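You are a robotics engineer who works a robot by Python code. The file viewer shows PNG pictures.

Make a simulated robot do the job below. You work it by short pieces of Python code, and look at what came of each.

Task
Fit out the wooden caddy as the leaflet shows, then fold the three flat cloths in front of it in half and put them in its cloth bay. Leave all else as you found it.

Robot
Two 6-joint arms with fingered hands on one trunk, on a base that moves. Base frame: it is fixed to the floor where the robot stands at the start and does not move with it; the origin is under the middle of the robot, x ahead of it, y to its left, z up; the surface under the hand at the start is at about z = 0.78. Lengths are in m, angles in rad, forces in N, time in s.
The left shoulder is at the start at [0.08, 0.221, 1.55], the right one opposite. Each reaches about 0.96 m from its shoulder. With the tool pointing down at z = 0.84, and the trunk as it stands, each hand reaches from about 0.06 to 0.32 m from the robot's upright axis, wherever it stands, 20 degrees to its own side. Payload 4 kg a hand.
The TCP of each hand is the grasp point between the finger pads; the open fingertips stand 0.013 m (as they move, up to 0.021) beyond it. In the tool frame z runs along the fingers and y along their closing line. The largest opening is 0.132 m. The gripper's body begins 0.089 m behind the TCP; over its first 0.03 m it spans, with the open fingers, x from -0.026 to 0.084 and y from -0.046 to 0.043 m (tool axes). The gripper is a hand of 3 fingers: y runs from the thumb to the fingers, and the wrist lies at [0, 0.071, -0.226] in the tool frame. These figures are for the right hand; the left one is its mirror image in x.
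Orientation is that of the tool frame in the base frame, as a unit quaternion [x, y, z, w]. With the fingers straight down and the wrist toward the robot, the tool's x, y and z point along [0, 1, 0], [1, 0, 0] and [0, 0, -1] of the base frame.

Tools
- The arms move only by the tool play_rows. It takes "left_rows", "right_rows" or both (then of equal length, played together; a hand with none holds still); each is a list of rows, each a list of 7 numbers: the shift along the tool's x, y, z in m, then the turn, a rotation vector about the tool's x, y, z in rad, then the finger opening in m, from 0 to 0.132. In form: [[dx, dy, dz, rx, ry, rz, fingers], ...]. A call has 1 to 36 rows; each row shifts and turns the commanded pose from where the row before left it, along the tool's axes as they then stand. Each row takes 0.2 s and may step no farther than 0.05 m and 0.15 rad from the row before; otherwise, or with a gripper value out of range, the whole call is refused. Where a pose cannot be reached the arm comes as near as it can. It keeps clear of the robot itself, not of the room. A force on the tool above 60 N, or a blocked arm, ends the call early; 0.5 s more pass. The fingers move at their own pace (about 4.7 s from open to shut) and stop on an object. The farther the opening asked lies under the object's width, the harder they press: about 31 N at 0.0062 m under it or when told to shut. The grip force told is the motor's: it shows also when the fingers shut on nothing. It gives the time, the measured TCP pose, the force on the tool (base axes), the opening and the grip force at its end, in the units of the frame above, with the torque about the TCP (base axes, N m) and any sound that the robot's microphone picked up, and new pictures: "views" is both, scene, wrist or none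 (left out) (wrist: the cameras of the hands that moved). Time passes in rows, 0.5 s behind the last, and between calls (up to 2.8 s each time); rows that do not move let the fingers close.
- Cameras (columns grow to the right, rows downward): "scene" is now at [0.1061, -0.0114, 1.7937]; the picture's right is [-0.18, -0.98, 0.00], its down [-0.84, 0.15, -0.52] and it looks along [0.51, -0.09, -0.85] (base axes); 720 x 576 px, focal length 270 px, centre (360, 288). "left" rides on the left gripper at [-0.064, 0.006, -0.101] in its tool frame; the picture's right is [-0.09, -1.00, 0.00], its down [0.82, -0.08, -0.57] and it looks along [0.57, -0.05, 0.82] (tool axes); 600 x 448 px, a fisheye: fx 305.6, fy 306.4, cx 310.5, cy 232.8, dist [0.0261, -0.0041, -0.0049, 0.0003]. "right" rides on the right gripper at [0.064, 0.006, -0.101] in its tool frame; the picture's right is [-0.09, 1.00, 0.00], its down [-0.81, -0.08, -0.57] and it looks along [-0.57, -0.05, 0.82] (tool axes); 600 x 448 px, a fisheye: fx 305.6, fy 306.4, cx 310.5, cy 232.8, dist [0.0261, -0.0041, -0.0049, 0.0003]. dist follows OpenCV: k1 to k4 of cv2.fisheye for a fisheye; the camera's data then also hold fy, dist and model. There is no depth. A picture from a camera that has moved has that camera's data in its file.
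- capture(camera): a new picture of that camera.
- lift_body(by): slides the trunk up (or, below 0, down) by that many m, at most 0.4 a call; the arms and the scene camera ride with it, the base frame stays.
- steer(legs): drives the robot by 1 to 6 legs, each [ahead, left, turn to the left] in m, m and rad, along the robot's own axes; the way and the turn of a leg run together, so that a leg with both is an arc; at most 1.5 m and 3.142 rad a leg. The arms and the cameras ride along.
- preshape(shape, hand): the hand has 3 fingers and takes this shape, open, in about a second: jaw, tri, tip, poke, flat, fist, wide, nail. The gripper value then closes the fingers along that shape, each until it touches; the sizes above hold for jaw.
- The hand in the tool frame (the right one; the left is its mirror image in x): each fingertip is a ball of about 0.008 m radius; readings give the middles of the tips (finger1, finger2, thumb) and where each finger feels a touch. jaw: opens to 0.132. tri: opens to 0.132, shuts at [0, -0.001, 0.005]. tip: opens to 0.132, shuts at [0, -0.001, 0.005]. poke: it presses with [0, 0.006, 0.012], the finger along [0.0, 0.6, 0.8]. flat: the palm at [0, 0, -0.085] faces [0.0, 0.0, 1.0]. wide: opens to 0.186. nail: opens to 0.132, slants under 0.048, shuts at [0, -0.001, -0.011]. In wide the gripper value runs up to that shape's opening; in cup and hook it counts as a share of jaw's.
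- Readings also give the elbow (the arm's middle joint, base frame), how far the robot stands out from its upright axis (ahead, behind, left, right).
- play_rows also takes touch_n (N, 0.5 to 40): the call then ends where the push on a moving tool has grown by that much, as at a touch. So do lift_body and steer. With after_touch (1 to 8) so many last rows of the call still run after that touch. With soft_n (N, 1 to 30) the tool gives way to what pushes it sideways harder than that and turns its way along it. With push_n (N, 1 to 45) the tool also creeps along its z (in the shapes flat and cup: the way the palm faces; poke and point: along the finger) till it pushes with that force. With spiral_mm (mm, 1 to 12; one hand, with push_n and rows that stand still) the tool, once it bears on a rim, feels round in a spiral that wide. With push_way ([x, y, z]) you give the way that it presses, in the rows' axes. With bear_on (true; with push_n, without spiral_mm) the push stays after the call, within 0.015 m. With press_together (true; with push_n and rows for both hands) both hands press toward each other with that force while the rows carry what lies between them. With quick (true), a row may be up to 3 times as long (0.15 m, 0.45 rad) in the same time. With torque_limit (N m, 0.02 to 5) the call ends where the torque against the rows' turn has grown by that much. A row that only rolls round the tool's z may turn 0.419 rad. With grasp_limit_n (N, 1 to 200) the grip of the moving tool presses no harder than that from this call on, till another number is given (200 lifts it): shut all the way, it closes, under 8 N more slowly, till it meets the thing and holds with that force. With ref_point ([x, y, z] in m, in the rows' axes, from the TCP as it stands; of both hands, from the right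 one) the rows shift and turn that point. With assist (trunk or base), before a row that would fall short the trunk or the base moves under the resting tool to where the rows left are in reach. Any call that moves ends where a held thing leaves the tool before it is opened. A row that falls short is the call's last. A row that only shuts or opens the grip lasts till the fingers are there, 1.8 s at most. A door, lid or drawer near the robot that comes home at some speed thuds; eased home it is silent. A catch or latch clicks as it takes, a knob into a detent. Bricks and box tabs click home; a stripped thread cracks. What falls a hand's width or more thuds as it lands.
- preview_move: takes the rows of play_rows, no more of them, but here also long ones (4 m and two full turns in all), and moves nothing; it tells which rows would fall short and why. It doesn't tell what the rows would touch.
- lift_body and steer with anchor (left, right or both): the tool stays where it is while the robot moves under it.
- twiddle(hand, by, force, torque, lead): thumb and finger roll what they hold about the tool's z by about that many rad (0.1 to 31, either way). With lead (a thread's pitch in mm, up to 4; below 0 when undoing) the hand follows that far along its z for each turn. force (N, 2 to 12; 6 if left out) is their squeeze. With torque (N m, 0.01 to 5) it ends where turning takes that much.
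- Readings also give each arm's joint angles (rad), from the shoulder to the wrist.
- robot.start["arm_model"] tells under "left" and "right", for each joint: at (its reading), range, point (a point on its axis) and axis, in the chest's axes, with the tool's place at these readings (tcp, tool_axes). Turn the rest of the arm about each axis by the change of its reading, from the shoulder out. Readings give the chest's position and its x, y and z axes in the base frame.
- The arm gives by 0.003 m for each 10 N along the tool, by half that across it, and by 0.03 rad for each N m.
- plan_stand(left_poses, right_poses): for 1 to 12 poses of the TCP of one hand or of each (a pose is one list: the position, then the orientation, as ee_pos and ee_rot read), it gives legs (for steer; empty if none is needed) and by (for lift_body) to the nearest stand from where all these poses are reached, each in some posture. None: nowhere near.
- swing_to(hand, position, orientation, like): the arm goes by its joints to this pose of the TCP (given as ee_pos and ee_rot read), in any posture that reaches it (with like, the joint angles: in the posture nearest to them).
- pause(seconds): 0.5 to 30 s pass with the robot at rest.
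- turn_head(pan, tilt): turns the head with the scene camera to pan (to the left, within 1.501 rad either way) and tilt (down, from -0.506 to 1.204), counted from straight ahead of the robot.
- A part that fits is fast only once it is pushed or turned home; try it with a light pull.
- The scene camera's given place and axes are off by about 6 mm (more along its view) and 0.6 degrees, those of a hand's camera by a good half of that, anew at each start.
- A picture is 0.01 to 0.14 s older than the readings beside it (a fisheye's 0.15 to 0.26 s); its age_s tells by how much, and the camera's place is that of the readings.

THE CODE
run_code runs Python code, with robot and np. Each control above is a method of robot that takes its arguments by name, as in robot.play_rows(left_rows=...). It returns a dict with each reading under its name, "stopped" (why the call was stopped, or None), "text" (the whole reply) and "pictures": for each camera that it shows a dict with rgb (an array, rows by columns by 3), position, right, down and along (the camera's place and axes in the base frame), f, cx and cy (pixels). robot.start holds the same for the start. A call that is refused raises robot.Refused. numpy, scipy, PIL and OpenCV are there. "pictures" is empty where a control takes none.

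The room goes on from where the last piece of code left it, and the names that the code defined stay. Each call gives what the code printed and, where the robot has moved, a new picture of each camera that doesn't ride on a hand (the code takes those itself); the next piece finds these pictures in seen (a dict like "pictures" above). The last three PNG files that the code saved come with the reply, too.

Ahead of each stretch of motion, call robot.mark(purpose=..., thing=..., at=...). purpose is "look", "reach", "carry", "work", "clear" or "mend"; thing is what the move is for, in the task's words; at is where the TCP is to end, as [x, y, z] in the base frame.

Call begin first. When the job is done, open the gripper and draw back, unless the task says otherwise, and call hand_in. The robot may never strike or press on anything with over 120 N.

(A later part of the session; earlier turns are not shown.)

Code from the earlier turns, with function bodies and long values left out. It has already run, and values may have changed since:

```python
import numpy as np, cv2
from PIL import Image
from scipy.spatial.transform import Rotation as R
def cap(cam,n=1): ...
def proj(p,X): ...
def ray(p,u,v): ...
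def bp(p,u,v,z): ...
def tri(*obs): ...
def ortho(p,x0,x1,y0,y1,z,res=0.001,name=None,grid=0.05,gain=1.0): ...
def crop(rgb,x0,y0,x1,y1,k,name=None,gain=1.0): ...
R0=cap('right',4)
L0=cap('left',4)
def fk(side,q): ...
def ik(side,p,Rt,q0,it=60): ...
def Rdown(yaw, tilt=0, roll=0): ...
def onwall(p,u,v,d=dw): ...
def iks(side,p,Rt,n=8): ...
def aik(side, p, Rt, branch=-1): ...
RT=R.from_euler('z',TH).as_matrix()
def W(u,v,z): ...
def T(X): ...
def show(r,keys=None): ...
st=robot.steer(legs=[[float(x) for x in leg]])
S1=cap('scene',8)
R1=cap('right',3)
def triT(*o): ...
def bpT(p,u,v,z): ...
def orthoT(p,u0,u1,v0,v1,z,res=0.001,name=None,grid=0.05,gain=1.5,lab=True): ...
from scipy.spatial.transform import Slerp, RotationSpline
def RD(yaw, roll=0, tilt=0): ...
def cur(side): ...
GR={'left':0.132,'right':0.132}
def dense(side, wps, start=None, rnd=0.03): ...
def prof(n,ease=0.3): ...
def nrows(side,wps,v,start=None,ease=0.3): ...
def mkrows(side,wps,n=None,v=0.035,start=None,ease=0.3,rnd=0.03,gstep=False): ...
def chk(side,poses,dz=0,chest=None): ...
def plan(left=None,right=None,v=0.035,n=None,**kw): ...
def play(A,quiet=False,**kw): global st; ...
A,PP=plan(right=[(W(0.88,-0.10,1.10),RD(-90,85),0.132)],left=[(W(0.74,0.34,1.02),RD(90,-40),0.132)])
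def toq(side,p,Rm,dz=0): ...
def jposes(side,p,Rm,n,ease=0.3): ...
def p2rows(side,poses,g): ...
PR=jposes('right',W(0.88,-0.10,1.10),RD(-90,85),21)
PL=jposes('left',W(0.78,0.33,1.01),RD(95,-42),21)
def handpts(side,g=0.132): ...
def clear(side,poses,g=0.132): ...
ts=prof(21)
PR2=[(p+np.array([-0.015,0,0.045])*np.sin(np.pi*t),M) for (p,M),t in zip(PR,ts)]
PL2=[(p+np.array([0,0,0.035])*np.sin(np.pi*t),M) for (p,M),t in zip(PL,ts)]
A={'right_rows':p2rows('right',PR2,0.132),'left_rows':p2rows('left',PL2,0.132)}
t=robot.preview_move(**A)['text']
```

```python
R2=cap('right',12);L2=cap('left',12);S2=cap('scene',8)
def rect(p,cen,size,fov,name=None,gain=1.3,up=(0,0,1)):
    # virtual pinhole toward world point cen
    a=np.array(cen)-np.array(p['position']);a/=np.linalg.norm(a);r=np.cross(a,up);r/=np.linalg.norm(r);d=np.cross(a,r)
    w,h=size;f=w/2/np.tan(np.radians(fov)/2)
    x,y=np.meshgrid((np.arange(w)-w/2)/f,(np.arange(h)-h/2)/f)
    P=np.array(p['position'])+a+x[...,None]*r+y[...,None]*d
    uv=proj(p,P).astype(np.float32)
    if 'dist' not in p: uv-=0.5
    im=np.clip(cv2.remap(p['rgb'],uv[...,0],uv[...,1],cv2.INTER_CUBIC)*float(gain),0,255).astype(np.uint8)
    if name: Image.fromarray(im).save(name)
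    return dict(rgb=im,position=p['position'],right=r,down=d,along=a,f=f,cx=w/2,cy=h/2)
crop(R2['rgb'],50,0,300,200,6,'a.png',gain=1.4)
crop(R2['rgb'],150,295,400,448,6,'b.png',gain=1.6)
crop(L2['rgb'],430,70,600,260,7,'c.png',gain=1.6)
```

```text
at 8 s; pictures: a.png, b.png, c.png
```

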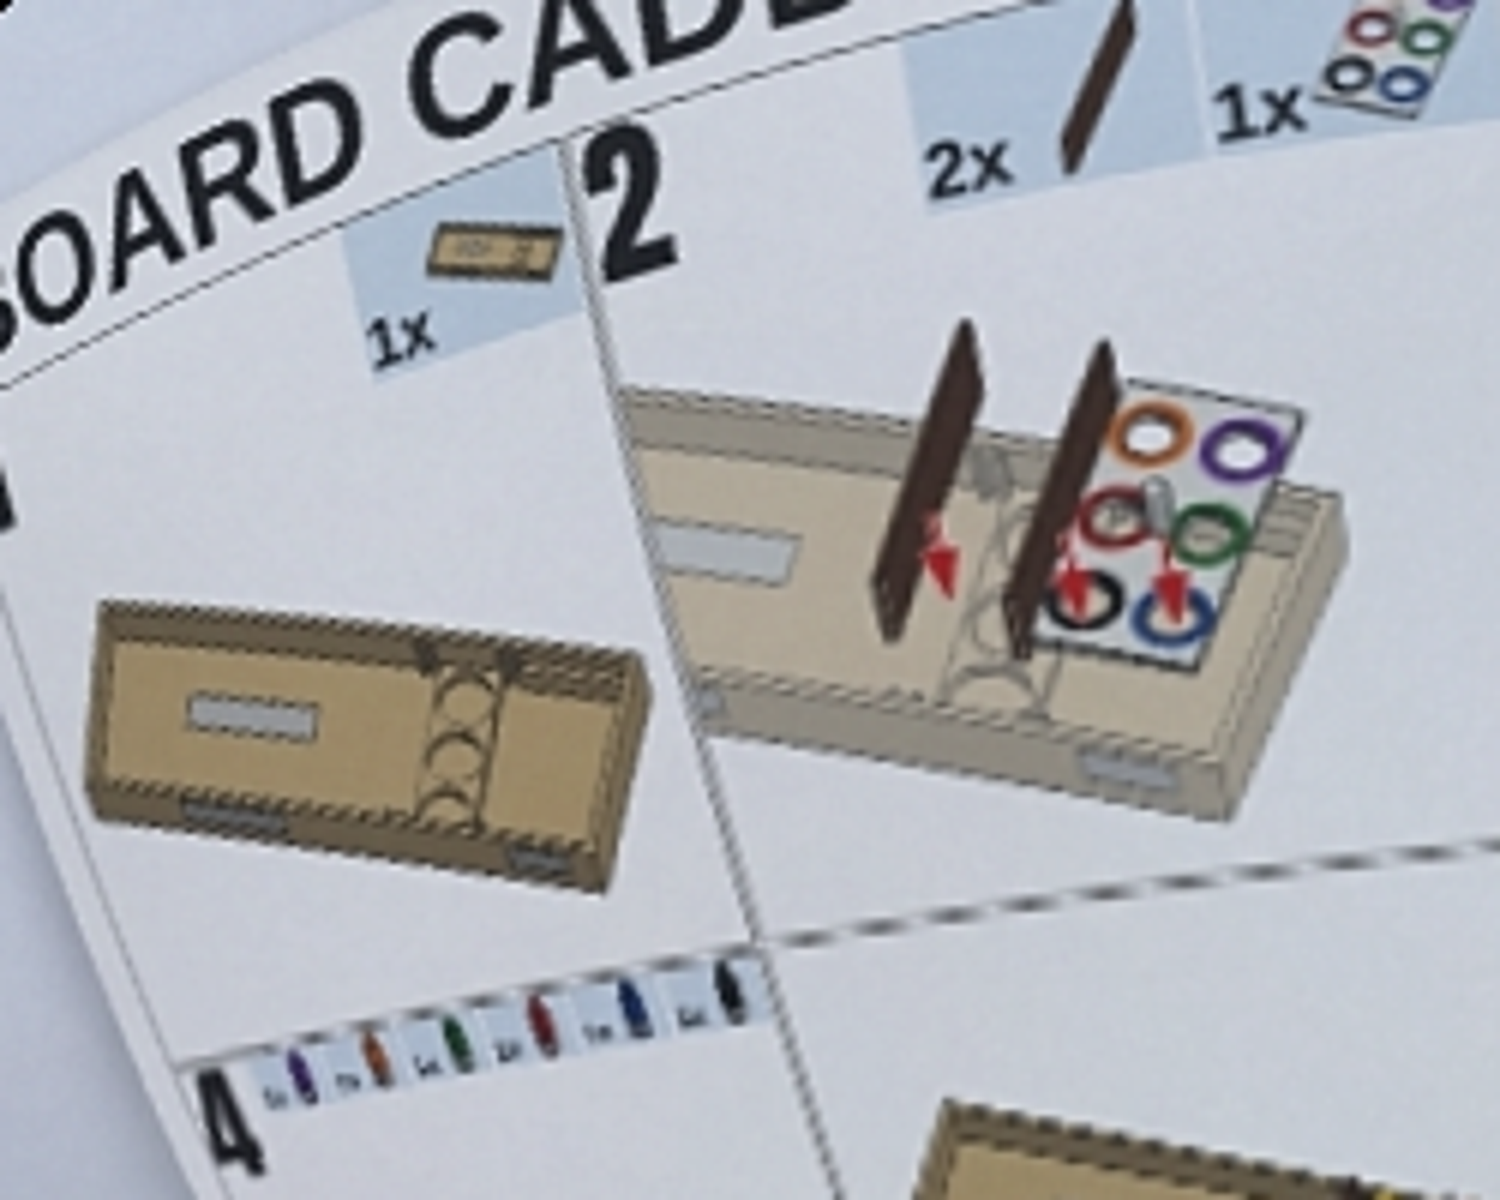

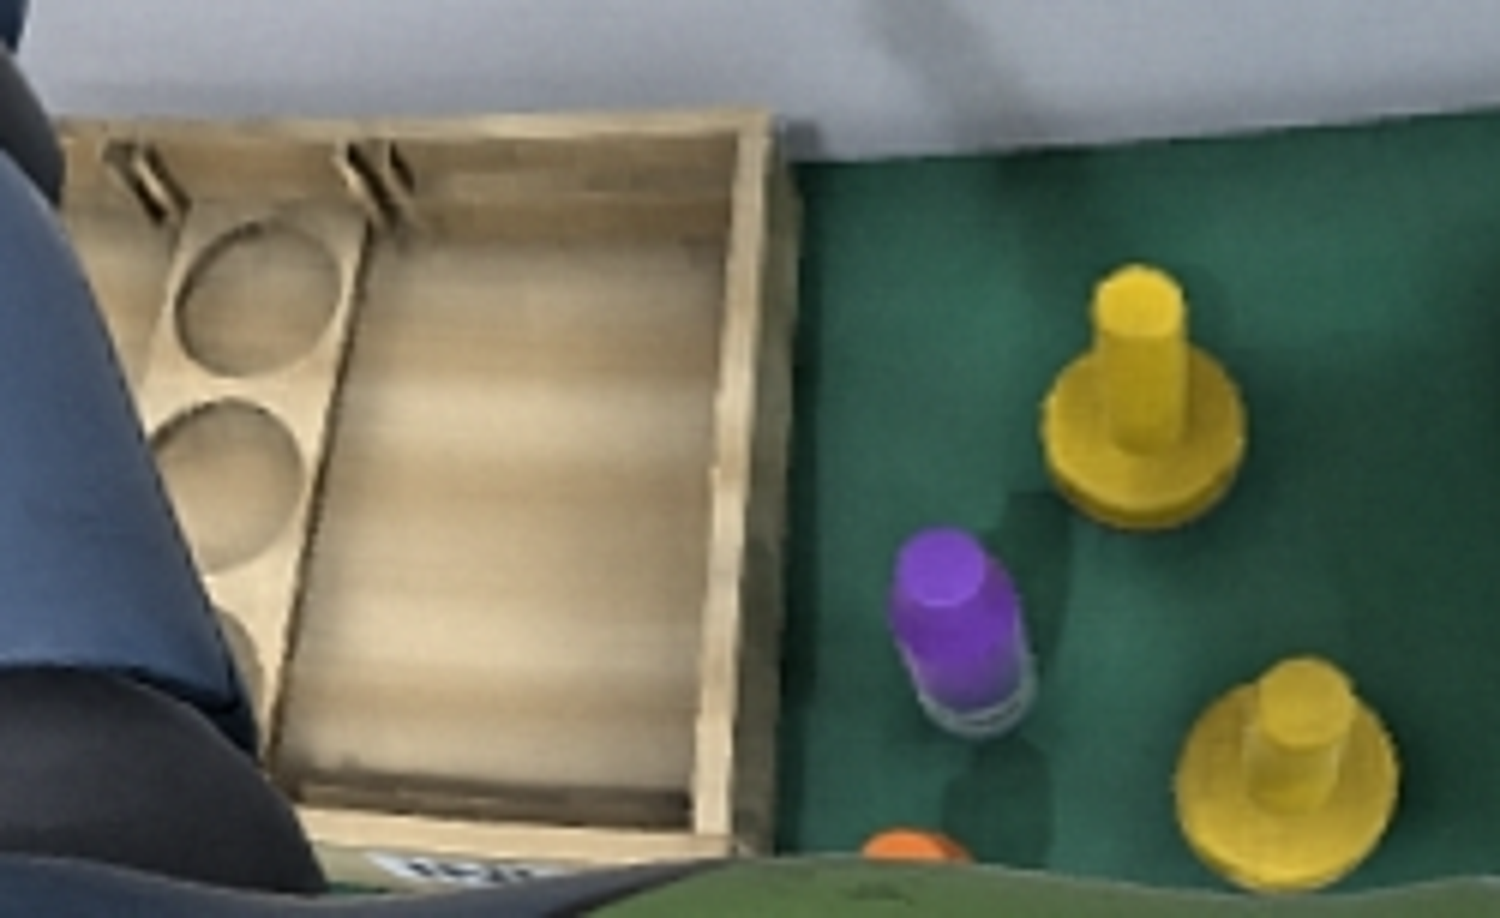

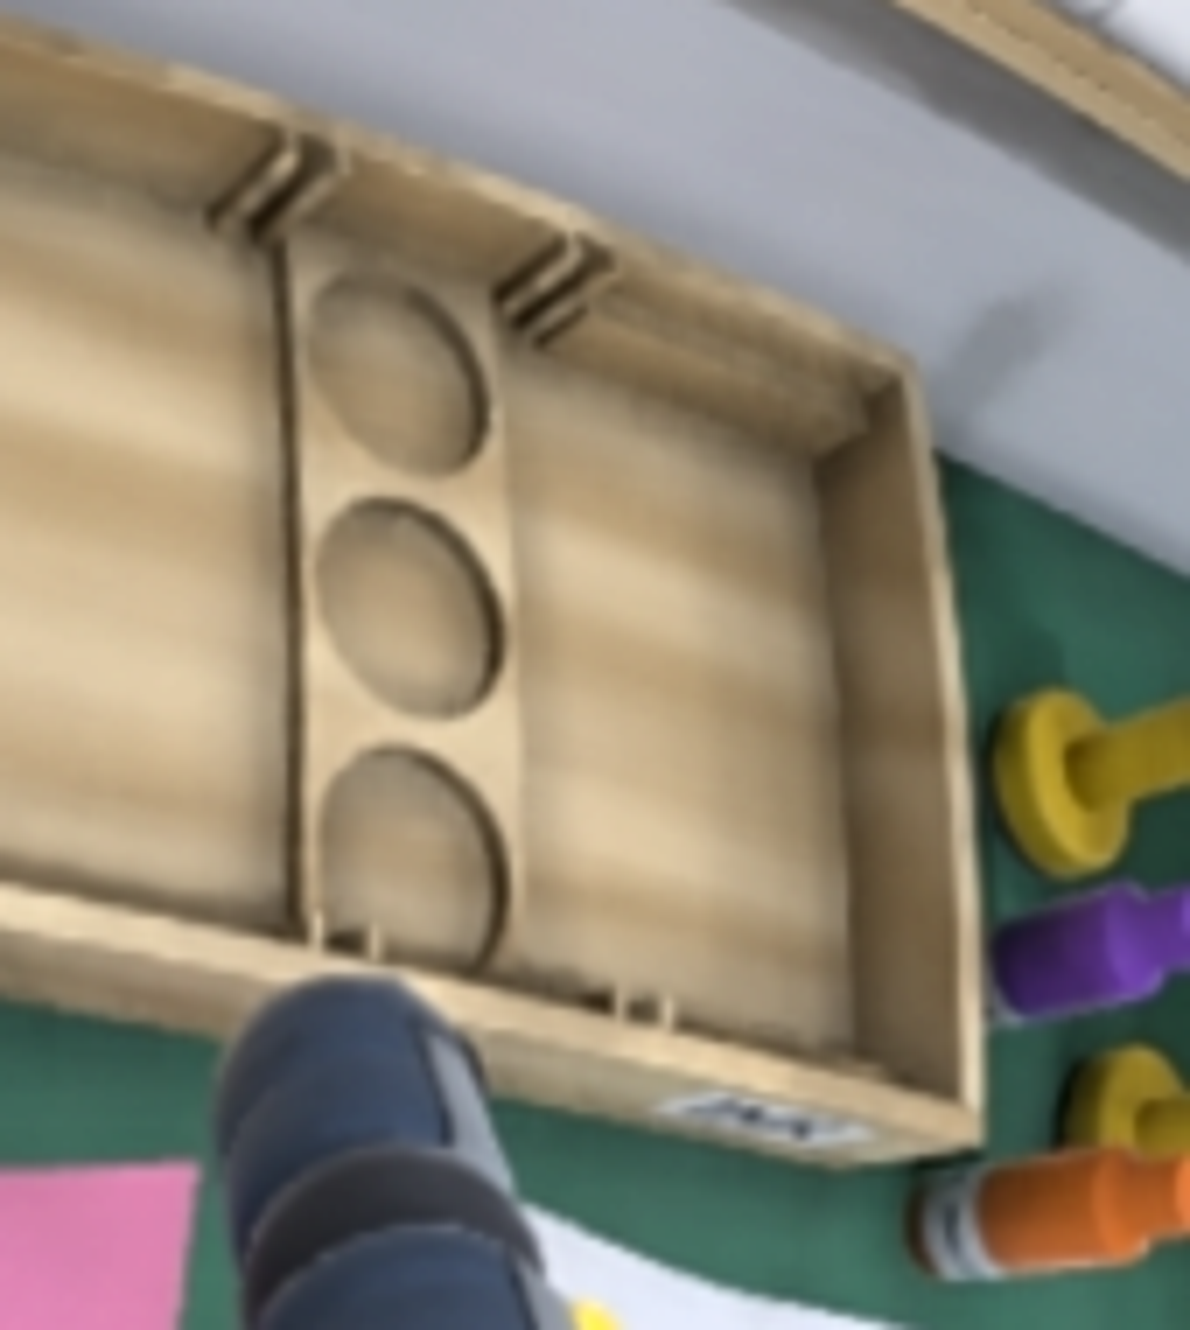

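```python
def ob(p,x0,y0,k): return lambda X,Y:(p,x0+X/k-(0.5 if 'dist' in p else 0),y0+Y/k-(0.5 if 'dist' in p else 0))
r=ob(R2,150,295,6); l=ob(L2,430,70,7)
print('BR top',triT(r(770,112),l(912,358)))
print('FR inner top',triT(r(694,830),l(962,1100)))
print('pocket3',triT(r(259,298),l(398,374)))
print('pocket2',triT(r(222,485),l(410,607)))
print('pegA',triT(r(1143,425),l(1075,775)))
r=ob(R2,0,0,2.5); l=ob(L2,0,0,2)
print('BL top',triT(r(125,775),l(497,85)))
print('FL top',triT(r(36,967),l(429,334)))
print('pink far left',triT(r(101,1046),l(518,417)))
a=orthoT(R2,0.82,1.08,-0.2,0.2,0.822,0.0004,gain=1.5,grid=0.02);b=orthoT(L2,0.82,1.08,-0.2,0.2,0.822,0.0004,gain=1.5,grid=0.02)
Image.fromarray(np.vstack([a,b])).save('a.png')
```

```text
BR top (array([ 1.0262, -0.0315,  0.8317]), [[0.0, 0.1], [0.0, -0.0]])
FR inner top (array([ 0.8602, -0.0267,  0.8324]), [[0.1, 0.9], [0.1, -0.8]])
pocket3 (array([0.9908, 0.0998, 0.8038]), [[0.1, 0.8], [0.2, -0.9]])
pocket2 (array([0.9403, 0.0985, 0.8023]), [[0.1, 1.0], [0.2, -1.0]])
pegA (array([ 0.956 , -0.1121,  0.8042]), [[0.0, 0.1], [0.0, -0.1]])
BL top (array([1.0258, 0.4352, 0.824 ]), [[0.1, 1.0], [0.0, -1.5]])
FL top (array([0.852 , 0.4328, 0.8244]), [[-0.1, 1.0], [0.1, -1.7]])
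pink far left (array([0.8227, 0.3825, 0.7824]), [[-0.1, 1.1], [0.2, -1.8]])
at 8 s; pictures: a.png
```

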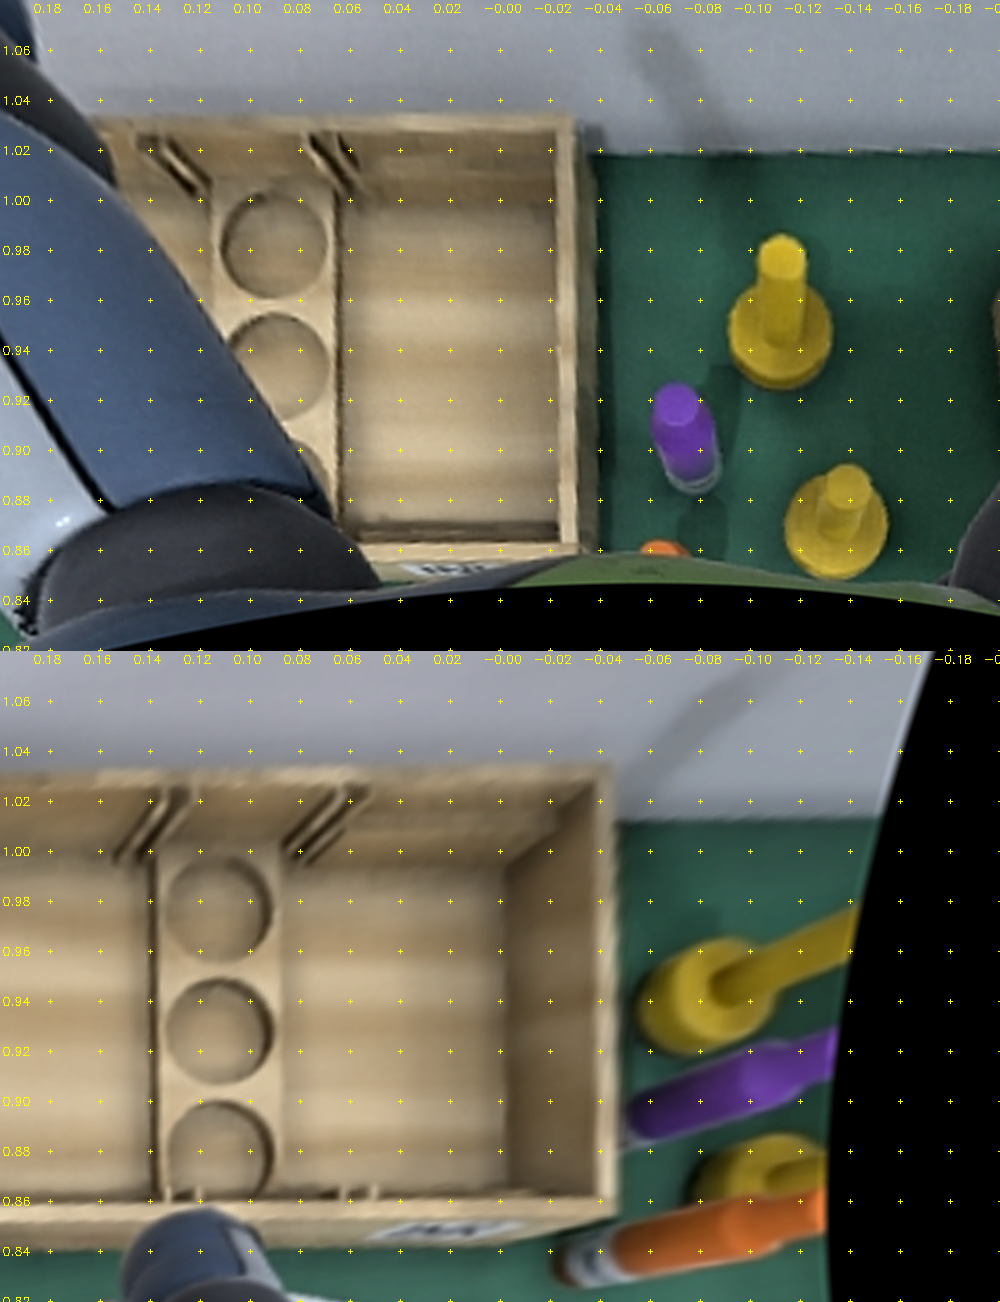

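```python
def marg(side,pT,Rm,H,dv=0,du=0):
    C=RT; c=W(0.224+du,0.049+dv,H)
    return aik(side,C.T@(W(*pT)-c),C.T@Rm,-1)
def lean(yaw,dirn,amt):
    d=np.radians(dirn); ax=np.array([np.sin(d),-np.cos(d),0])
    return RT@R.from_rotvec(ax*np.radians(amt)).as_matrix()@Rdown(np.radians(yaw))
print(T(lean(-90,0,30)[:,2]),T(RD(-90,30)[:,2]))
for H in [1.4,1.35,1.3,1.25,1.2]:
    print(H,'div',[round(marg('right',p,RD(y,30),H)[1],2) for p,y in [((0.925,-0.28,0.82),-84),((0.925,-0.28,0.92),-84),((0.94,0.13,0.82),-90),((0.94,0.13,0.92),-90)]])
    res=[]
    for amt in [0,5,10,15,20]:
        best=(-9,)
        for yaw in range(-180,180,10):
            for dr in (range(-180,180,30) if amt else [0]):
                m=min(marg('right',(0.925,-0.42,z),lean(yaw,dr,amt),H)[1] for z in (0.81,0.89))
                if m<best[0]: continue
                m=min(m,min(marg('right',(0.94,0.02,z),lean(yaw-90,dr-90,amt),H)[1] for z in (0.84,0.89)))
                if m<best[0]: continue
                qa=marg('right',(0.925,-0.42,0.89),lean(yaw,dr,amt),H)[0];qb=marg('right',(0.94,0.02,0.89),lean(yaw-90,dr-90,amt),H)[0]
                if qa is None or qb is None or abs(qa[6]-qb[6])>3: continue
                best=(round(m,2),yaw,dr)
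        res.append((amt,best))
    print('  plate',res)
```

```text
[ 5.00000000e-01 -1.18638359e-18 -8.66025404e-01] [ 5.00000000e-01  2.64617918e-17 -8.66025404e-01]
1.4 div [np.float64(0.58), np.float64(0.37), np.float64(0.56), np.float64(0.94)]
  plate [(0, (-9,)), (5, (-9,)), (10, (-9,)), (15, (np.float64(-0.12), 150, 120)), (20, (np.float64(-0.07), 150, 90))]
1.35 div [np.float64(0.47), np.float64(0.28), np.float64(0.78), np.float64(0.85)]
  plate [(0, (-9,)), (5, (-9,)), (10, (np.float64(-0.09), 150, 120)), (15, (np.float64(-0.03), 150, 120)), (20, (np.float64(0.08), 140, 90))]
1.3 div [np.float64(0.37), np.float64(0.2), np.float64(0.94), np.float64(0.74)]
  plate [(0, (-9,)), (5, (np.float64(-0.11), 50, 60)), (10, (np.float64(0.01), 150, 120)), (15, (np.float64(0.11), 40, 30)), (20, (np.float64(0.12), 40, 30))]
1.25 div [np.float64(0.28), np.float64(0.13), np.float64(0.85), np.float64(0.64)]
  plate [(0, (-9,)), (5, (np.float64(-0.03), 50, 60)), (10, (np.float64(0.01), 40, 30)), (15, (np.float64(0.0), 40, 30)), (20, (np.float64(0.01), 40, 30))]
1.2 div [np.float64(0.2), np.float64(0.06), np.float64(0.74), np.float64(0.54)]
  plate [(0, (np.float64(-0.05), 40, 0)), (5, (np.float64(-0.04), 50, 0)), (10, (np.float64(-0.07), 40, 60)), (15, (np.float64(-0.07), 40, 60)), (20, (np.float64(-0.07), 40, 60))]
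at 8 s; pictures: none, as the robot has not moved
```

```python
robot.mark(purpose='reach',thing='first divider',at=W(0.88,-0.10,1.10).tolist())
st=robot.lift_body(by=-0.25,anchor='both'); show(st)
S3=cap('scene',8); R3=cap('right',6); L3=cap('left',6)
crop(S3['rgb'],130,100,560,440,3.4,'a.png',gain=1.6)
```

```text
stopped: None t 12.3
left T [0.7776 0.3286 1.0126] F [-0.1, 1.0, -4.1] Tq [-0.11, -0.45, -0.15] w 0.132 gf 0.1 q [0.347, 0.157, 0.0, 2.313, 0.892, -1.813, 1.555]
right T [ 0.8769 -0.1013  1.1031] F [-1.3, -0.1, 3.1] Tq [-0.15, 0.35, -0.03] w 0.132 gf 0.0 q [0.005, 0.07, 0.0, 2.21, 0.869, -1.007, 1.005]
base [0.2128, 0.0673, 0.089] chest [0.2186, 0.0685, 1.3019]
at 12 s; pictures: scene, a.png
```

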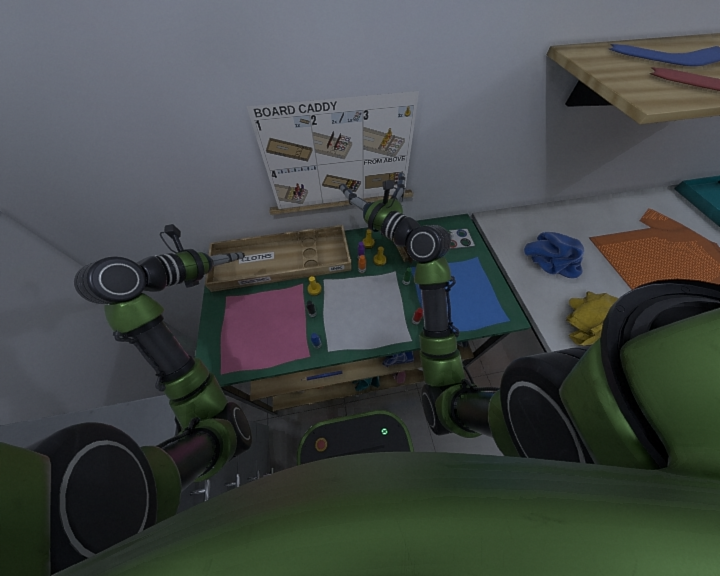

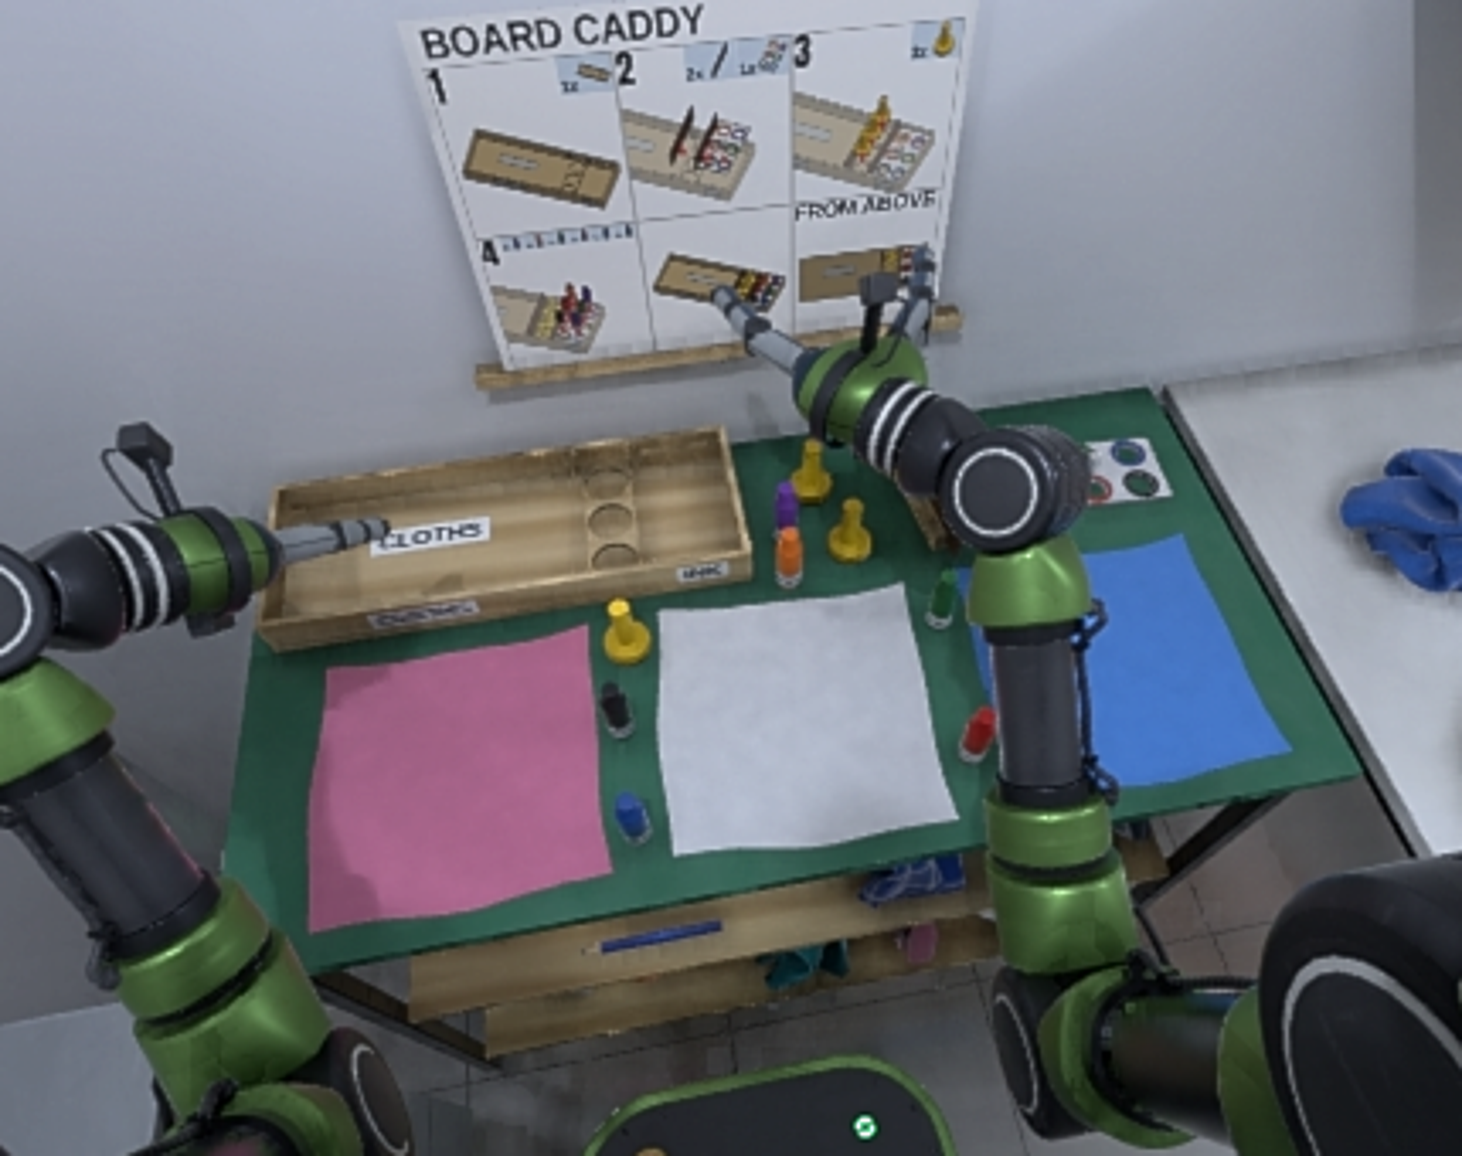

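```python
print(T(st['left_elbow']),T(st['right_elbow']))
r1=ob(R1,300,40,4); r2=ob(R2,0,0,2.5)
d1f=triT(r1(890,184),r2(1049,790)); d2f=triT(r1(884,377),r2(1118,773)); print(d1f,d2f)
for z in (0.825,0.83,0.835):
    print(z,bpT(*r1(890,184),z),bpT(*r1(80,283),z),bpT(*r1(884,377),z),bpT(*r1(123,493),z))
```

```text
[0.39012909 0.30288495 0.938     ] [ 0.36531724 -0.17177111  0.931     ]
(array([ 1.0021, -0.2213,  0.8322]), [[2.2, 1.3], [-0.4, 1.4]]) (array([ 1.0077, -0.2628,  0.8319]), [[1.8, 1.6], [-0.6, 1.3]])
0.825 [ 1.0051 -0.2214  0.825 ] [ 0.8379 -0.243   0.825 ] [ 1.0108 -0.2636  0.825 ] [ 0.843  -0.2857  0.825 ]
0.83 [ 1.0013 -0.2208  0.83  ] [ 0.8379 -0.2419  0.83  ] [ 1.0069 -0.262   0.83  ] [ 0.8429 -0.2836  0.83  ]
0.835 [ 0.9976 -0.2201  0.835 ] [ 0.8378 -0.2408  0.835 ] [ 1.003  -0.2604  0.835 ] [ 0.8427 -0.2816  0.835 ]
at 12 s; pictures: none, as the robot has not moved
```

```python
for rl in (20,25): print(rl,[round(marg('right',p,RD(y,rl),1.302)[1],2) for p,y in [((0.925,-0.273,0.82),-82.6),((0.925,-0.273,0.91),-82.6),((0.92,-0.23,0.92),-82.6),((0.94,0.13,0.82),-90),((0.94,0.13,0.92),-90)]])
A,PP=plan(right=[(W(0.917,-0.2316,0.875),RD(-82.6,22),0.036)],v=0.03)
for r_ in A['right_rows']: r_[6]=0.036
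print(clear('right',PP['right'],0.06))
robot.mark(purpose='reach',thing='first divider',at=W(0.917,-0.2316,0.82).tolist())
play(A)
```

```text
20 [np.float64(0.28), np.float64(0.12), np.float64(0.13), np.float64(0.78), np.float64(0.64)]
25 [np.float64(0.32), np.float64(0.16), np.float64(0.17), np.float64(0.87), np.float64(0.69)]
right rows 14 min margin 0.21 at 13 end 0.21 [ 0.25  0.54  0.    1.38  0.81 -1.79  1.29]
zmin 0.855 umax 0.970
stopped: None t 15.6
left T [0.7775 0.3282 1.012 ] F [-0.2, 0.8, -4.0] Tq [-0.1, -0.46, -0.12] w 0.132 gf 0.0 q [0.349, 0.154, 0.0, 2.314, 0.892, -1.813, 1.555]
right T [ 0.9166 -0.2314  0.8746] F [-0.7, 0.0, 1.3] Tq [-0.05, -0.05, -0.04] w 0.0361 gf 0.0 q [0.26, 0.529, 0.0, 1.41, 0.812, -1.801, 1.292]
base [0.2128, 0.0673, 0.089] chest [0.2194, 0.068, 1.3018]
right joints allow a turn about the tool's z of [1.571, -0.349]
at 16 s; pictures: scene
```

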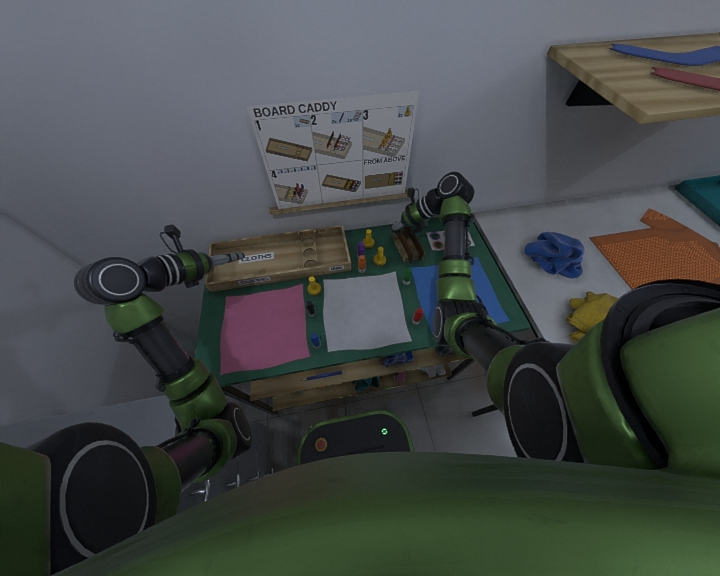

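```python
R4=cap('right',6); print(st['right_fingertips'],st['right_grip_width'])
crop(R4['rgb'],0,0,600,448,2.5,'a.png',gain=1.6)
```

```text
[[0.0115, 0.0258, 0.0055], [-0.0124, 0.0253, 0.0055], [-0.0005, -0.0273, 0.004]] 0.0361
at 16 s; pictures: a.png
```

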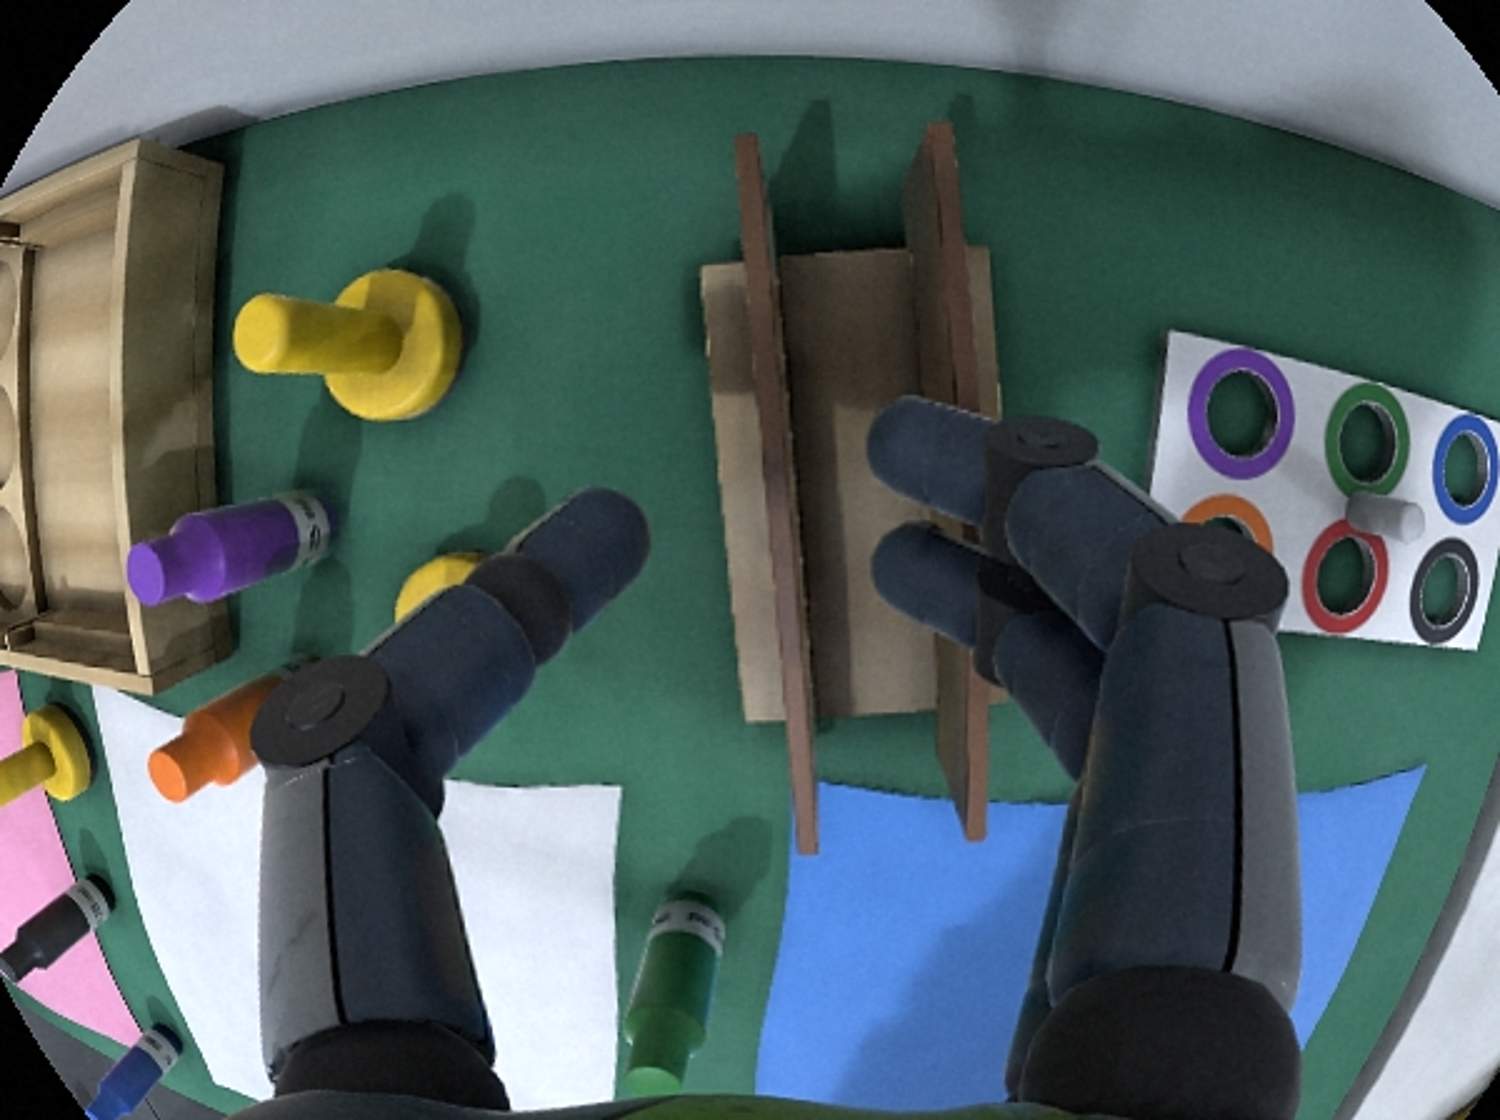

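```python
def capx(cam,n=4):
    p=cap(cam,n)
    if cam!='scene':
        p['tcp'],p['Rt']=cur(cam); p['tips']=np.array(st[cam+'_fingertips'])
    p['cam']=cam; return p
R4=capx('right',6)
def toolcam(p):
    M=p['Rt'];return M.T@(p['position']-p['tcp']),np.stack([M.T@p['right'],M.T@p['down'],M.T@p['along']],1)
print(toolcam(R4))
def ballpts(p,c,r):
    a=c-p['position'];d=np.linalg.norm(a);a/=d;e1=np.cross(a,[0.3,0.5,0.8]);e1/=np.linalg.norm(e1);e2=np.cross(a,e1);t=np.linspace(0,2*np.pi,40)[:,None]
    s=r/d; return proj(p,p['position']+a*np.sqrt(1-s*s)+s*(np.cos(t)*e1+np.sin(t)*e2))
def draw(p,x0,y0,x1,y1,k,polys=(),pts=(),name=None,gain=1.6,col=(255,0,0)):
    im=crop(p['rgb'],x0,y0,x1,y1,k,gain=gain).copy(); o=0.5 if 'dist' in p else 0
    for P_ in polys:
        q=((np.array(P_)+o-[x0,y0])*k*16).astype(np.int32); cv2.polylines(im,[q],False,col,1,cv2.LINE_AA,4)
    for q in pts:
        q=((np.array(q)+o-[x0,y0])*k).astype(int); cv2.drawMarker(im,(int(q[0]),int(q[1])),col,0,9,1)
    if name: Image.fromarray(im).save(name)
    return im
a=draw(R4,200,140,420,280,6,[ballpts(R4,R4['tcp']+R4['Rt']@t,0.008) for t in R4['tips']],name='a.png',gain=2)
L3=capx('left',6)
a=draw(L3,80,130,540,300,3,[ballpts(L3,L3['tcp']+L3['Rt']@t,0.008) for t in L3['tips']],name='b.png',gain=2)
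```

```text
(array([ 0.06563998,  0.00594301, -0.10052489]), array([[-9.27257243e-02, -8.15212258e-01, -5.71705846e-01],
       [ 9.95620732e-01, -7.57747992e-02, -5.33020306e-02],
       [ 2.39389567e-04, -5.74318983e-01,  8.18615715e-01]]))
at 16 s; pictures: a.png, b.png
```

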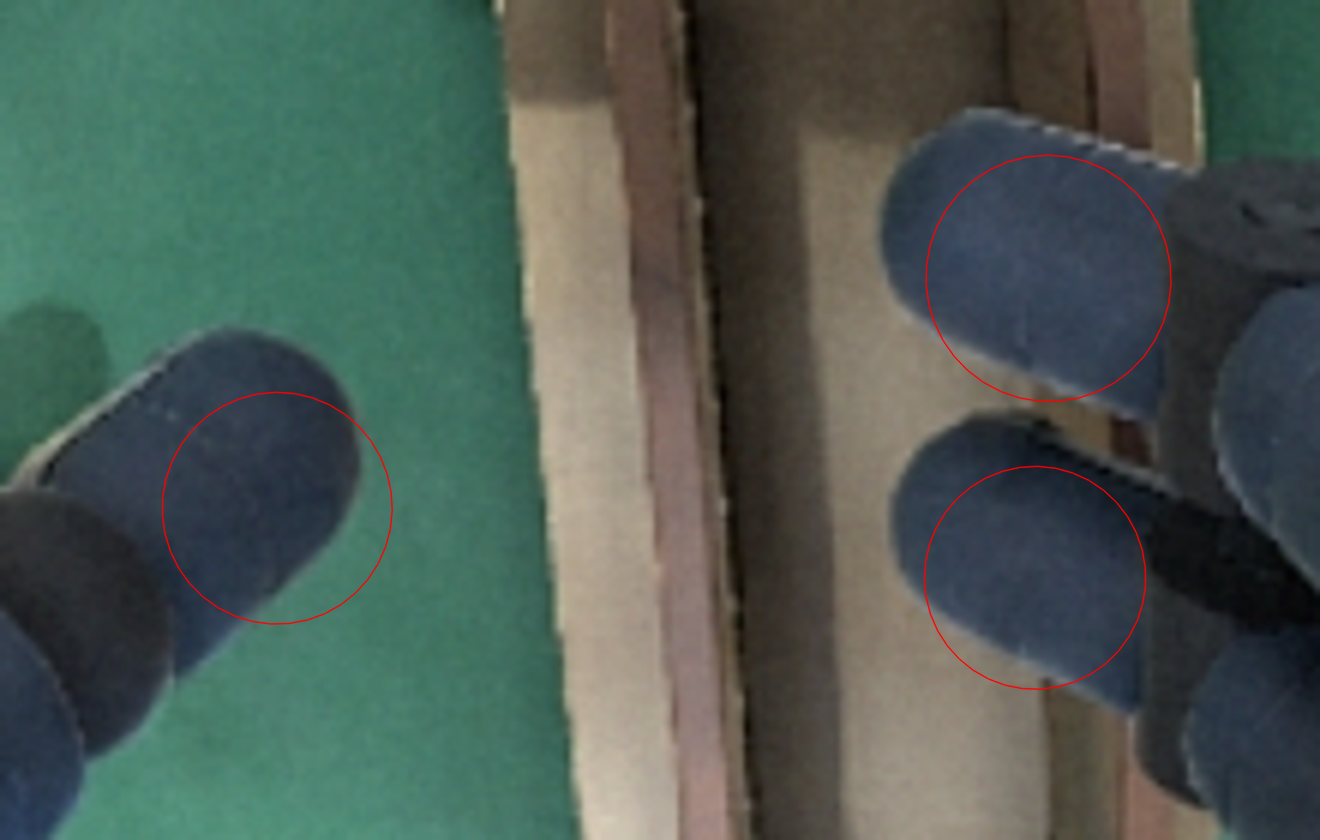

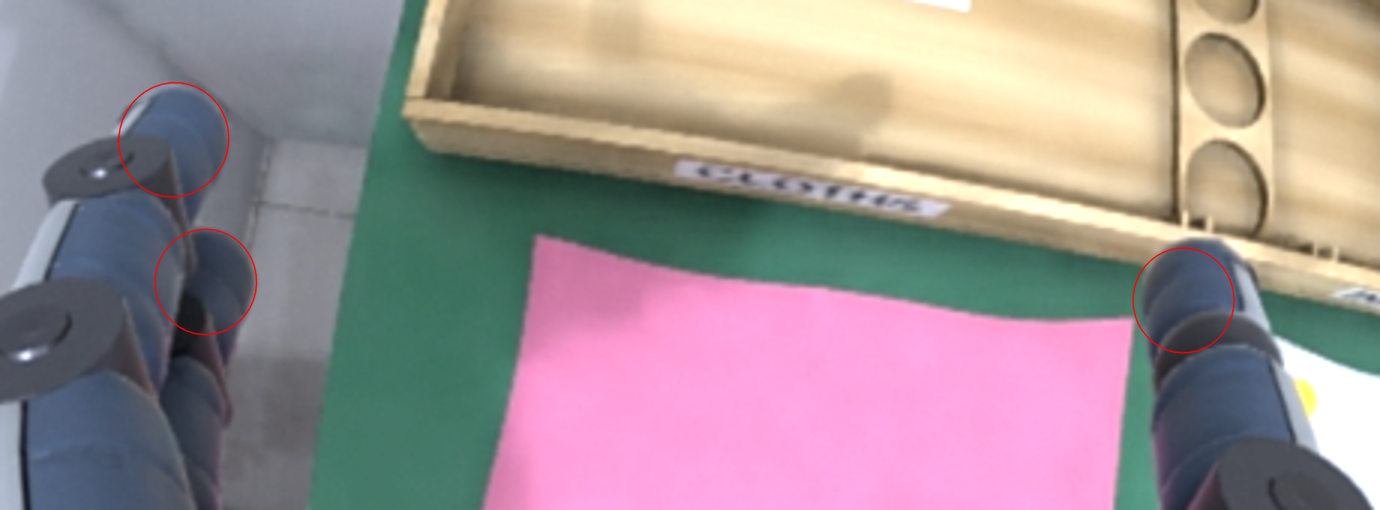

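```python
from scipy.optimize import least_squares
MOUNT={}
for s,p in (('right',R0),('left',L0)):
    q=dict(p);q['tcp']=np.array(robot.start[s+'_ee_pos']);q['Rt']=R.from_quat(robot.start[s+'_ee_rot']).as_matrix();MOUNT[s]=toolcam(q);print(MOUNT[s][0])
def axes(p):
    M=np.stack([p['right'],p['down'],p['along']],1);u,_,vt=np.linalg.svd(M);return u@vt
def toolfrom(p,side):
    t,M=MOUNT[side];u,_,vt=np.linalg.svd(M);Rt=axes(p)@(u@vt).T;return p['position']-Rt@t,Rt
for p in (R1,R2,R3,R4):p['cam']='right'
for p in (L2,L3):p['cam']='left'
for p in (S1,S2,S3):p['cam']='scene'
print(T(toolfrom(R4,'right')[0]))
CAL={'right':np.zeros(6),'left':np.zeros(6),'scene':np.zeros(6)}
def fix(p,cal=None):
    c=(cal or CAL)[p['cam']];M=axes(p);M2=M@R.from_rotvec(c[3:]).as_matrix()
    q=dict(p);q['position']=p['position']+M@c[:3];q['right'],q['down'],q['along']=M2.T;return q
OBS={}
def add(o,**kw):
    for k,xy in kw.items(): OBS.setdefault(k,[]).append(o(*xy))
add(ob(R4,0,0,2.5),d1f=(746,136),d1n=(807,853),d2f=(938,124),d2n=(977,840),cBR=(139,140),pBL=(1170,331),pFR=(1478,650),rp=(1242,413),rg=(1367,441),rb=(1467,469),rr=(1345,576),rk=(1443,591),wFR=(620,786),bFR=(1424,766),wFL=(93,686),pegAt=(260,334),purt=(146,573))
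add(ob(R1,300,40,4),d1f=(890,184),d1n=(80,283),d2f=(884,377),d2n=(123,493),pBL=(613,595),pFR=(260,1042),rp=(527,688),rg=(497,842),rb=(464,970),rr=(347,847),rk=(330,978))
add(ob(R1,0,0,2),wFR=(582,64),bFR=(654,594),wNR=(113,166))
add(ob(R2,150,295,6),cBR=(770,112),pegAt=(1139,301),purt=(940,567),k3=(259,298),k2=(222,485))
add(ob(R2,0,0,2.5),d1f=(1049,790),d2f=(1118,773),pFR=(1474,921),rb=(1407,844),rk=(1432,904),rr=(1369,920),bFR=(1489,997),cBL=(125,775),cFL=(36,967),pkFL=(101,1046))
add(ob(L2,430,70,7),cBR=(912,358),k3=(398,374),k2=(410,607),pkFR=(201,1163))
add(ob(L2,0,0,2),cBL=(497,85),cFL=(429,334),pkFL=(518,417),pkNL=(468,832),wNR=(1145,821))
add(ob(S3,130,100,3.4),cBR=(724,427),cBL=(275,486),pkFL=(327,668),pkFR=(588,625),wFL=(659,610),wFR=(904,584),bFR=(1183,535),pkNL=(309,932),wNR=(958,820),k2=(609,520),rb=(1127,453),rk=(1141,483))
TIPOBS=[]
o=ob(R4,200,140,6)
for t,xy in zip(R4['tips'],[(1003,228),(1003,522),(240,447)]): TIPOBS.append((t,o(*xy)))
o=ob(L3,80,130,3)
for t,xy in zip(L3['tips'],[(174,141),(203,282),(1192,293)]): TIPOBS.append((t,o(*xy)))
FLAT=['wFR','bFR','wFL','wNR','pkFL','pkFR','pkNL']; RIM=['cBR','cBL','cFL']
def ba(verbose=True):
    names=[k for k in OBS if len(OBS[k])>1]
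    X0=np.array([tri(*[(fix(p),u,v) for p,u,v in OBS[k]])[0] for k in names])
    def unpack(x): return {'right':x[:6],'left':x[6:12],'scene':x[12:18]},x[18:].reshape(-1,3)
    def f(x):
        cal,X=unpack(x);res=[];cache={}
        for k,P_ in zip(names,X):
            for p,u,v in OBS[k]:
                if id(p) not in cache: cache[id(p)]=fix(p,cal)
                res+=list((proj(cache[id(p)],P_)-[u,v])/(0.4 if p['cam']=='scene' else 0.7))
        for t,(p,u,v) in TIPOBS:
            tp,Rt=toolfrom(p,p['cam']);res+=list((proj(fix(p,cal),tp+Rt@t)-[u,v])/1.5)
        for G in (FLAT,RIM):
            z=np.array([X[names.index(k),2] for k in G]);res+=list((z-z.mean())/0.0007)
        res+=list(x[:3]/0.003)+list(x[3:6]/0.006)+list(x[6:9]/0.003)+list(x[9:12]/0.006)+list(x[12:15]/0.006)+list(x[15:18]/0.01)
        return np.array(res)
    s=least_squares(f,np.r_[CAL['right'],CAL['left'],CAL['scene'],X0.ravel()],loss='soft_l1',x_scale=0.003)
    cal,X=unpack(s.x);CAL.update(cal)
    print({k:v.round(4) for k,v in cal.items()},'rms',np.sqrt(np.mean(s.fun**2)))
    PT={k:T(P_) for k,P_ in zip(names,X)}
    if verbose:
        for k,P_ in zip(names,X): print(k,T(P_).round(4),[np.round(proj(fix(p),P_)-[u,v],1).tolist() for p,u,v in OBS[k]])
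    for t,(p,u,v) in TIPOBS:
        tp,Rt=toolfrom(p,p['cam']);print('tip',np.round(proj(fix(p),tp+Rt@t)-[u,v],1),end=' ')
    return PT
PT=ba()
```

```text
[ 0.06457812  0.00708874 -0.1010228 ]
[-0.06436422  0.00546526 -0.10169896]
[ 0.91771134 -0.22972885  0.87454119]
{'right': array([ 0.0011,  0.002 , -0.0027, -0.0025, -0.003 , -0.0021]), 'left': array([ 0.    ,  0.    ,  0.0013, -0.0013, -0.0077,  0.0026]), 'scene': array([ 0.004 ,  0.0034, -0.0064, -0.0052,  0.0018, -0.0016])} rms 0.47822647450099215
d1f [ 0.995  -0.2204  0.8409] [[-0.1, -0.2], [-0.5, -0.1], [0.6, -0.3]]
d1n [ 0.838  -0.241   0.8411] [[-0.1, -0.1], [-0.0, 0.2]]
d2f [ 0.9991 -0.2591  0.8433] [[0.2, 0.2], [0.0, -0.3], [-0.1, -0.4]]
d2n [ 0.8429 -0.2813  0.8408] [[0.0, 0.0], [0.0, -0.0]]
cBR [ 1.0257 -0.0305  0.8254] [[0.1, 0.1], [0.2, 0.2], [-0.4, 0.1], [-0.1, -0.5]]
pBL [ 0.97   -0.338   0.7874] [[-0.1, -0.0], [-0.0, 0.2]]
pFR [ 0.879  -0.4951  0.787 ] [[-0.6, -0.0], [0.1, 0.5], [0.1, -0.1]]
rp [ 0.9494 -0.3653  0.7865] [[-0.0, -0.0], [-0.0, 0.0]]
rg [ 0.9474 -0.417   0.7869] [[0.2, 0.0], [-0.0, -0.2]]
rb [ 0.9443 -0.4685  0.7876] [[-0.5, 0.2], [0.4, 0.1], [0.1, -0.2], [0.2, 0.0]]
rr [ 0.9027 -0.4154  0.7864] [[-0.2, 0.0], [0.4, 0.2], [0.2, 0.3]]
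rk [ 0.9003 -0.467   0.7868] [[0.1, 0.1], [0.1, -0.1], [-0.1, -0.3], [0.0, 0.2]]
wFR [ 0.82   -0.1825  0.7825] [[0.4, -0.1], [-0.3, -0.2], [-0.2, -0.2]]
bFR [ 0.8296 -0.4871  0.7824] [[-0.0, 0.0], [-0.1, -0.2], [0.2, -0.2], [-0.0, -0.0]]
wFL [0.8274 0.0642 0.7826] [[-0.2, -0.3], [0.2, 0.8]]
pegAt [ 0.9557 -0.1129  0.8514] [[-0.2, -0.3], [0.3, 1.0]]
purt [ 0.9003 -0.0745  0.8573] [[-0.1, -0.1], [0.2, 0.3]]
wNR [ 0.5681 -0.1689  0.7824] [[-0.1, 0.1], [-0.3, -0.1], [-0.0, -0.1]]
k3 [0.9888 0.102  0.8   ] [[0.0, 0.3], [0.1, -0.3]]
k2 [0.9382 0.1011 0.7988] [[-0.4, 0.0], [-0.0, -0.4], [0.6, 0.2]]
cBL [1.0208 0.4351 0.8252] [[0.0, 0.1], [0.4, -0.1], [-0.4, 0.1]]
cFL [0.8489 0.4339 0.8251] [[-0.2, -0.9], [0.1, 0.3]]
pkFL [0.8196 0.3843 0.7822] [[-0.4, -0.7], [0.2, 0.2], [-0.0, 0.1]]
pkFR [0.8259 0.1351 0.7824] [[-0.1, 0.1], [0.1, -0.2]]
pkNL [0.5678 0.3795 0.7823] [[-0.0, 0.1], [-0.0, -0.1]]
tip [0.6 0.7] tip [-0.9  1.2] tip [2.3 1.9] tip [-1.1 -1.1] tip [ 0.4 -0.4] tip [-0.   1.2]
at 16 s; pictures: none, as the robot has not moved
```

```python
MOUNT['right']=(np.array([0.0645,0.006,-0.101]),MOUNT['right'][1]);MOUNT['left']=(np.array([-0.0645,0.006,-0.101]),MOUNT['left'][1])
PT=ba(False);print()
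def triF(*o): return triT(*[(fix(p),u,v) for p,u,v in o])
def bpF(o,z): return bpT(fix(o[0]),o[1],o[2],z)
r4=ob(R4,0,0,2.5);r1=ob(R1,300,40,4)
print('stand',triF(r4(701,266),r1(717,85)),triF(r4(746,721),r1(152,150)))
print('d2 bottom far',triF(r4(903,190),r1(757,302)),'near',triF(r4(938,773),r1(111,402)))
print({k:PT[k].round(4) for k in ['d1f','d1n','d2f','d2n']})
print(T(toolfrom(R4,'right')[0]))
crop(R4['rgb'],260,30,420,360,4,'a.png',gain=2.2)
```

```text
{'right': array([ 0.0015,  0.0019, -0.0025, -0.0033, -0.0037, -0.0023]), 'left': array([ 0.0007,  0.0005,  0.0011, -0.0012, -0.0087,  0.0017]), 'scene': array([ 0.0047,  0.0035, -0.0061, -0.0051,  0.0013, -0.0023])} rms 0.5205103479290382
tip [2.4 0.4] tip [0.7 1.1] tip [3.7 1.6] tip [-1.2 -1.1] tip [ 0.3 -0.4] tip [0.3 1.5] 
stand (array([ 0.9732, -0.2078,  0.8067]), [[-0.4, -0.2], [-0.2, 0.2]]) (array([ 0.8547, -0.2234,  0.8026]), [[-0.2, -0.1], [-0.1, 0.2]])
d2 bottom far (array([ 1.0008, -0.2594,  0.786 ]), [[0.8, 0.4], [0.3, -0.5]]) near (array([ 0.8426, -0.2767,  0.804 ]), [[-1.5, -0.5], [-0.2, 1.3]])
{'d1f': array([ 0.9951, -0.2207,  0.8406]), 'd1n': array([ 0.8383, -0.2413,  0.8412]), 'd2f': array([ 0.999 , -0.2594,  0.8433]), 'd2n': array([ 0.8432, -0.2815,  0.8409])}
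[ 0.91791549 -0.23080038  0.87458725]
at 16 s; pictures: a.png
```

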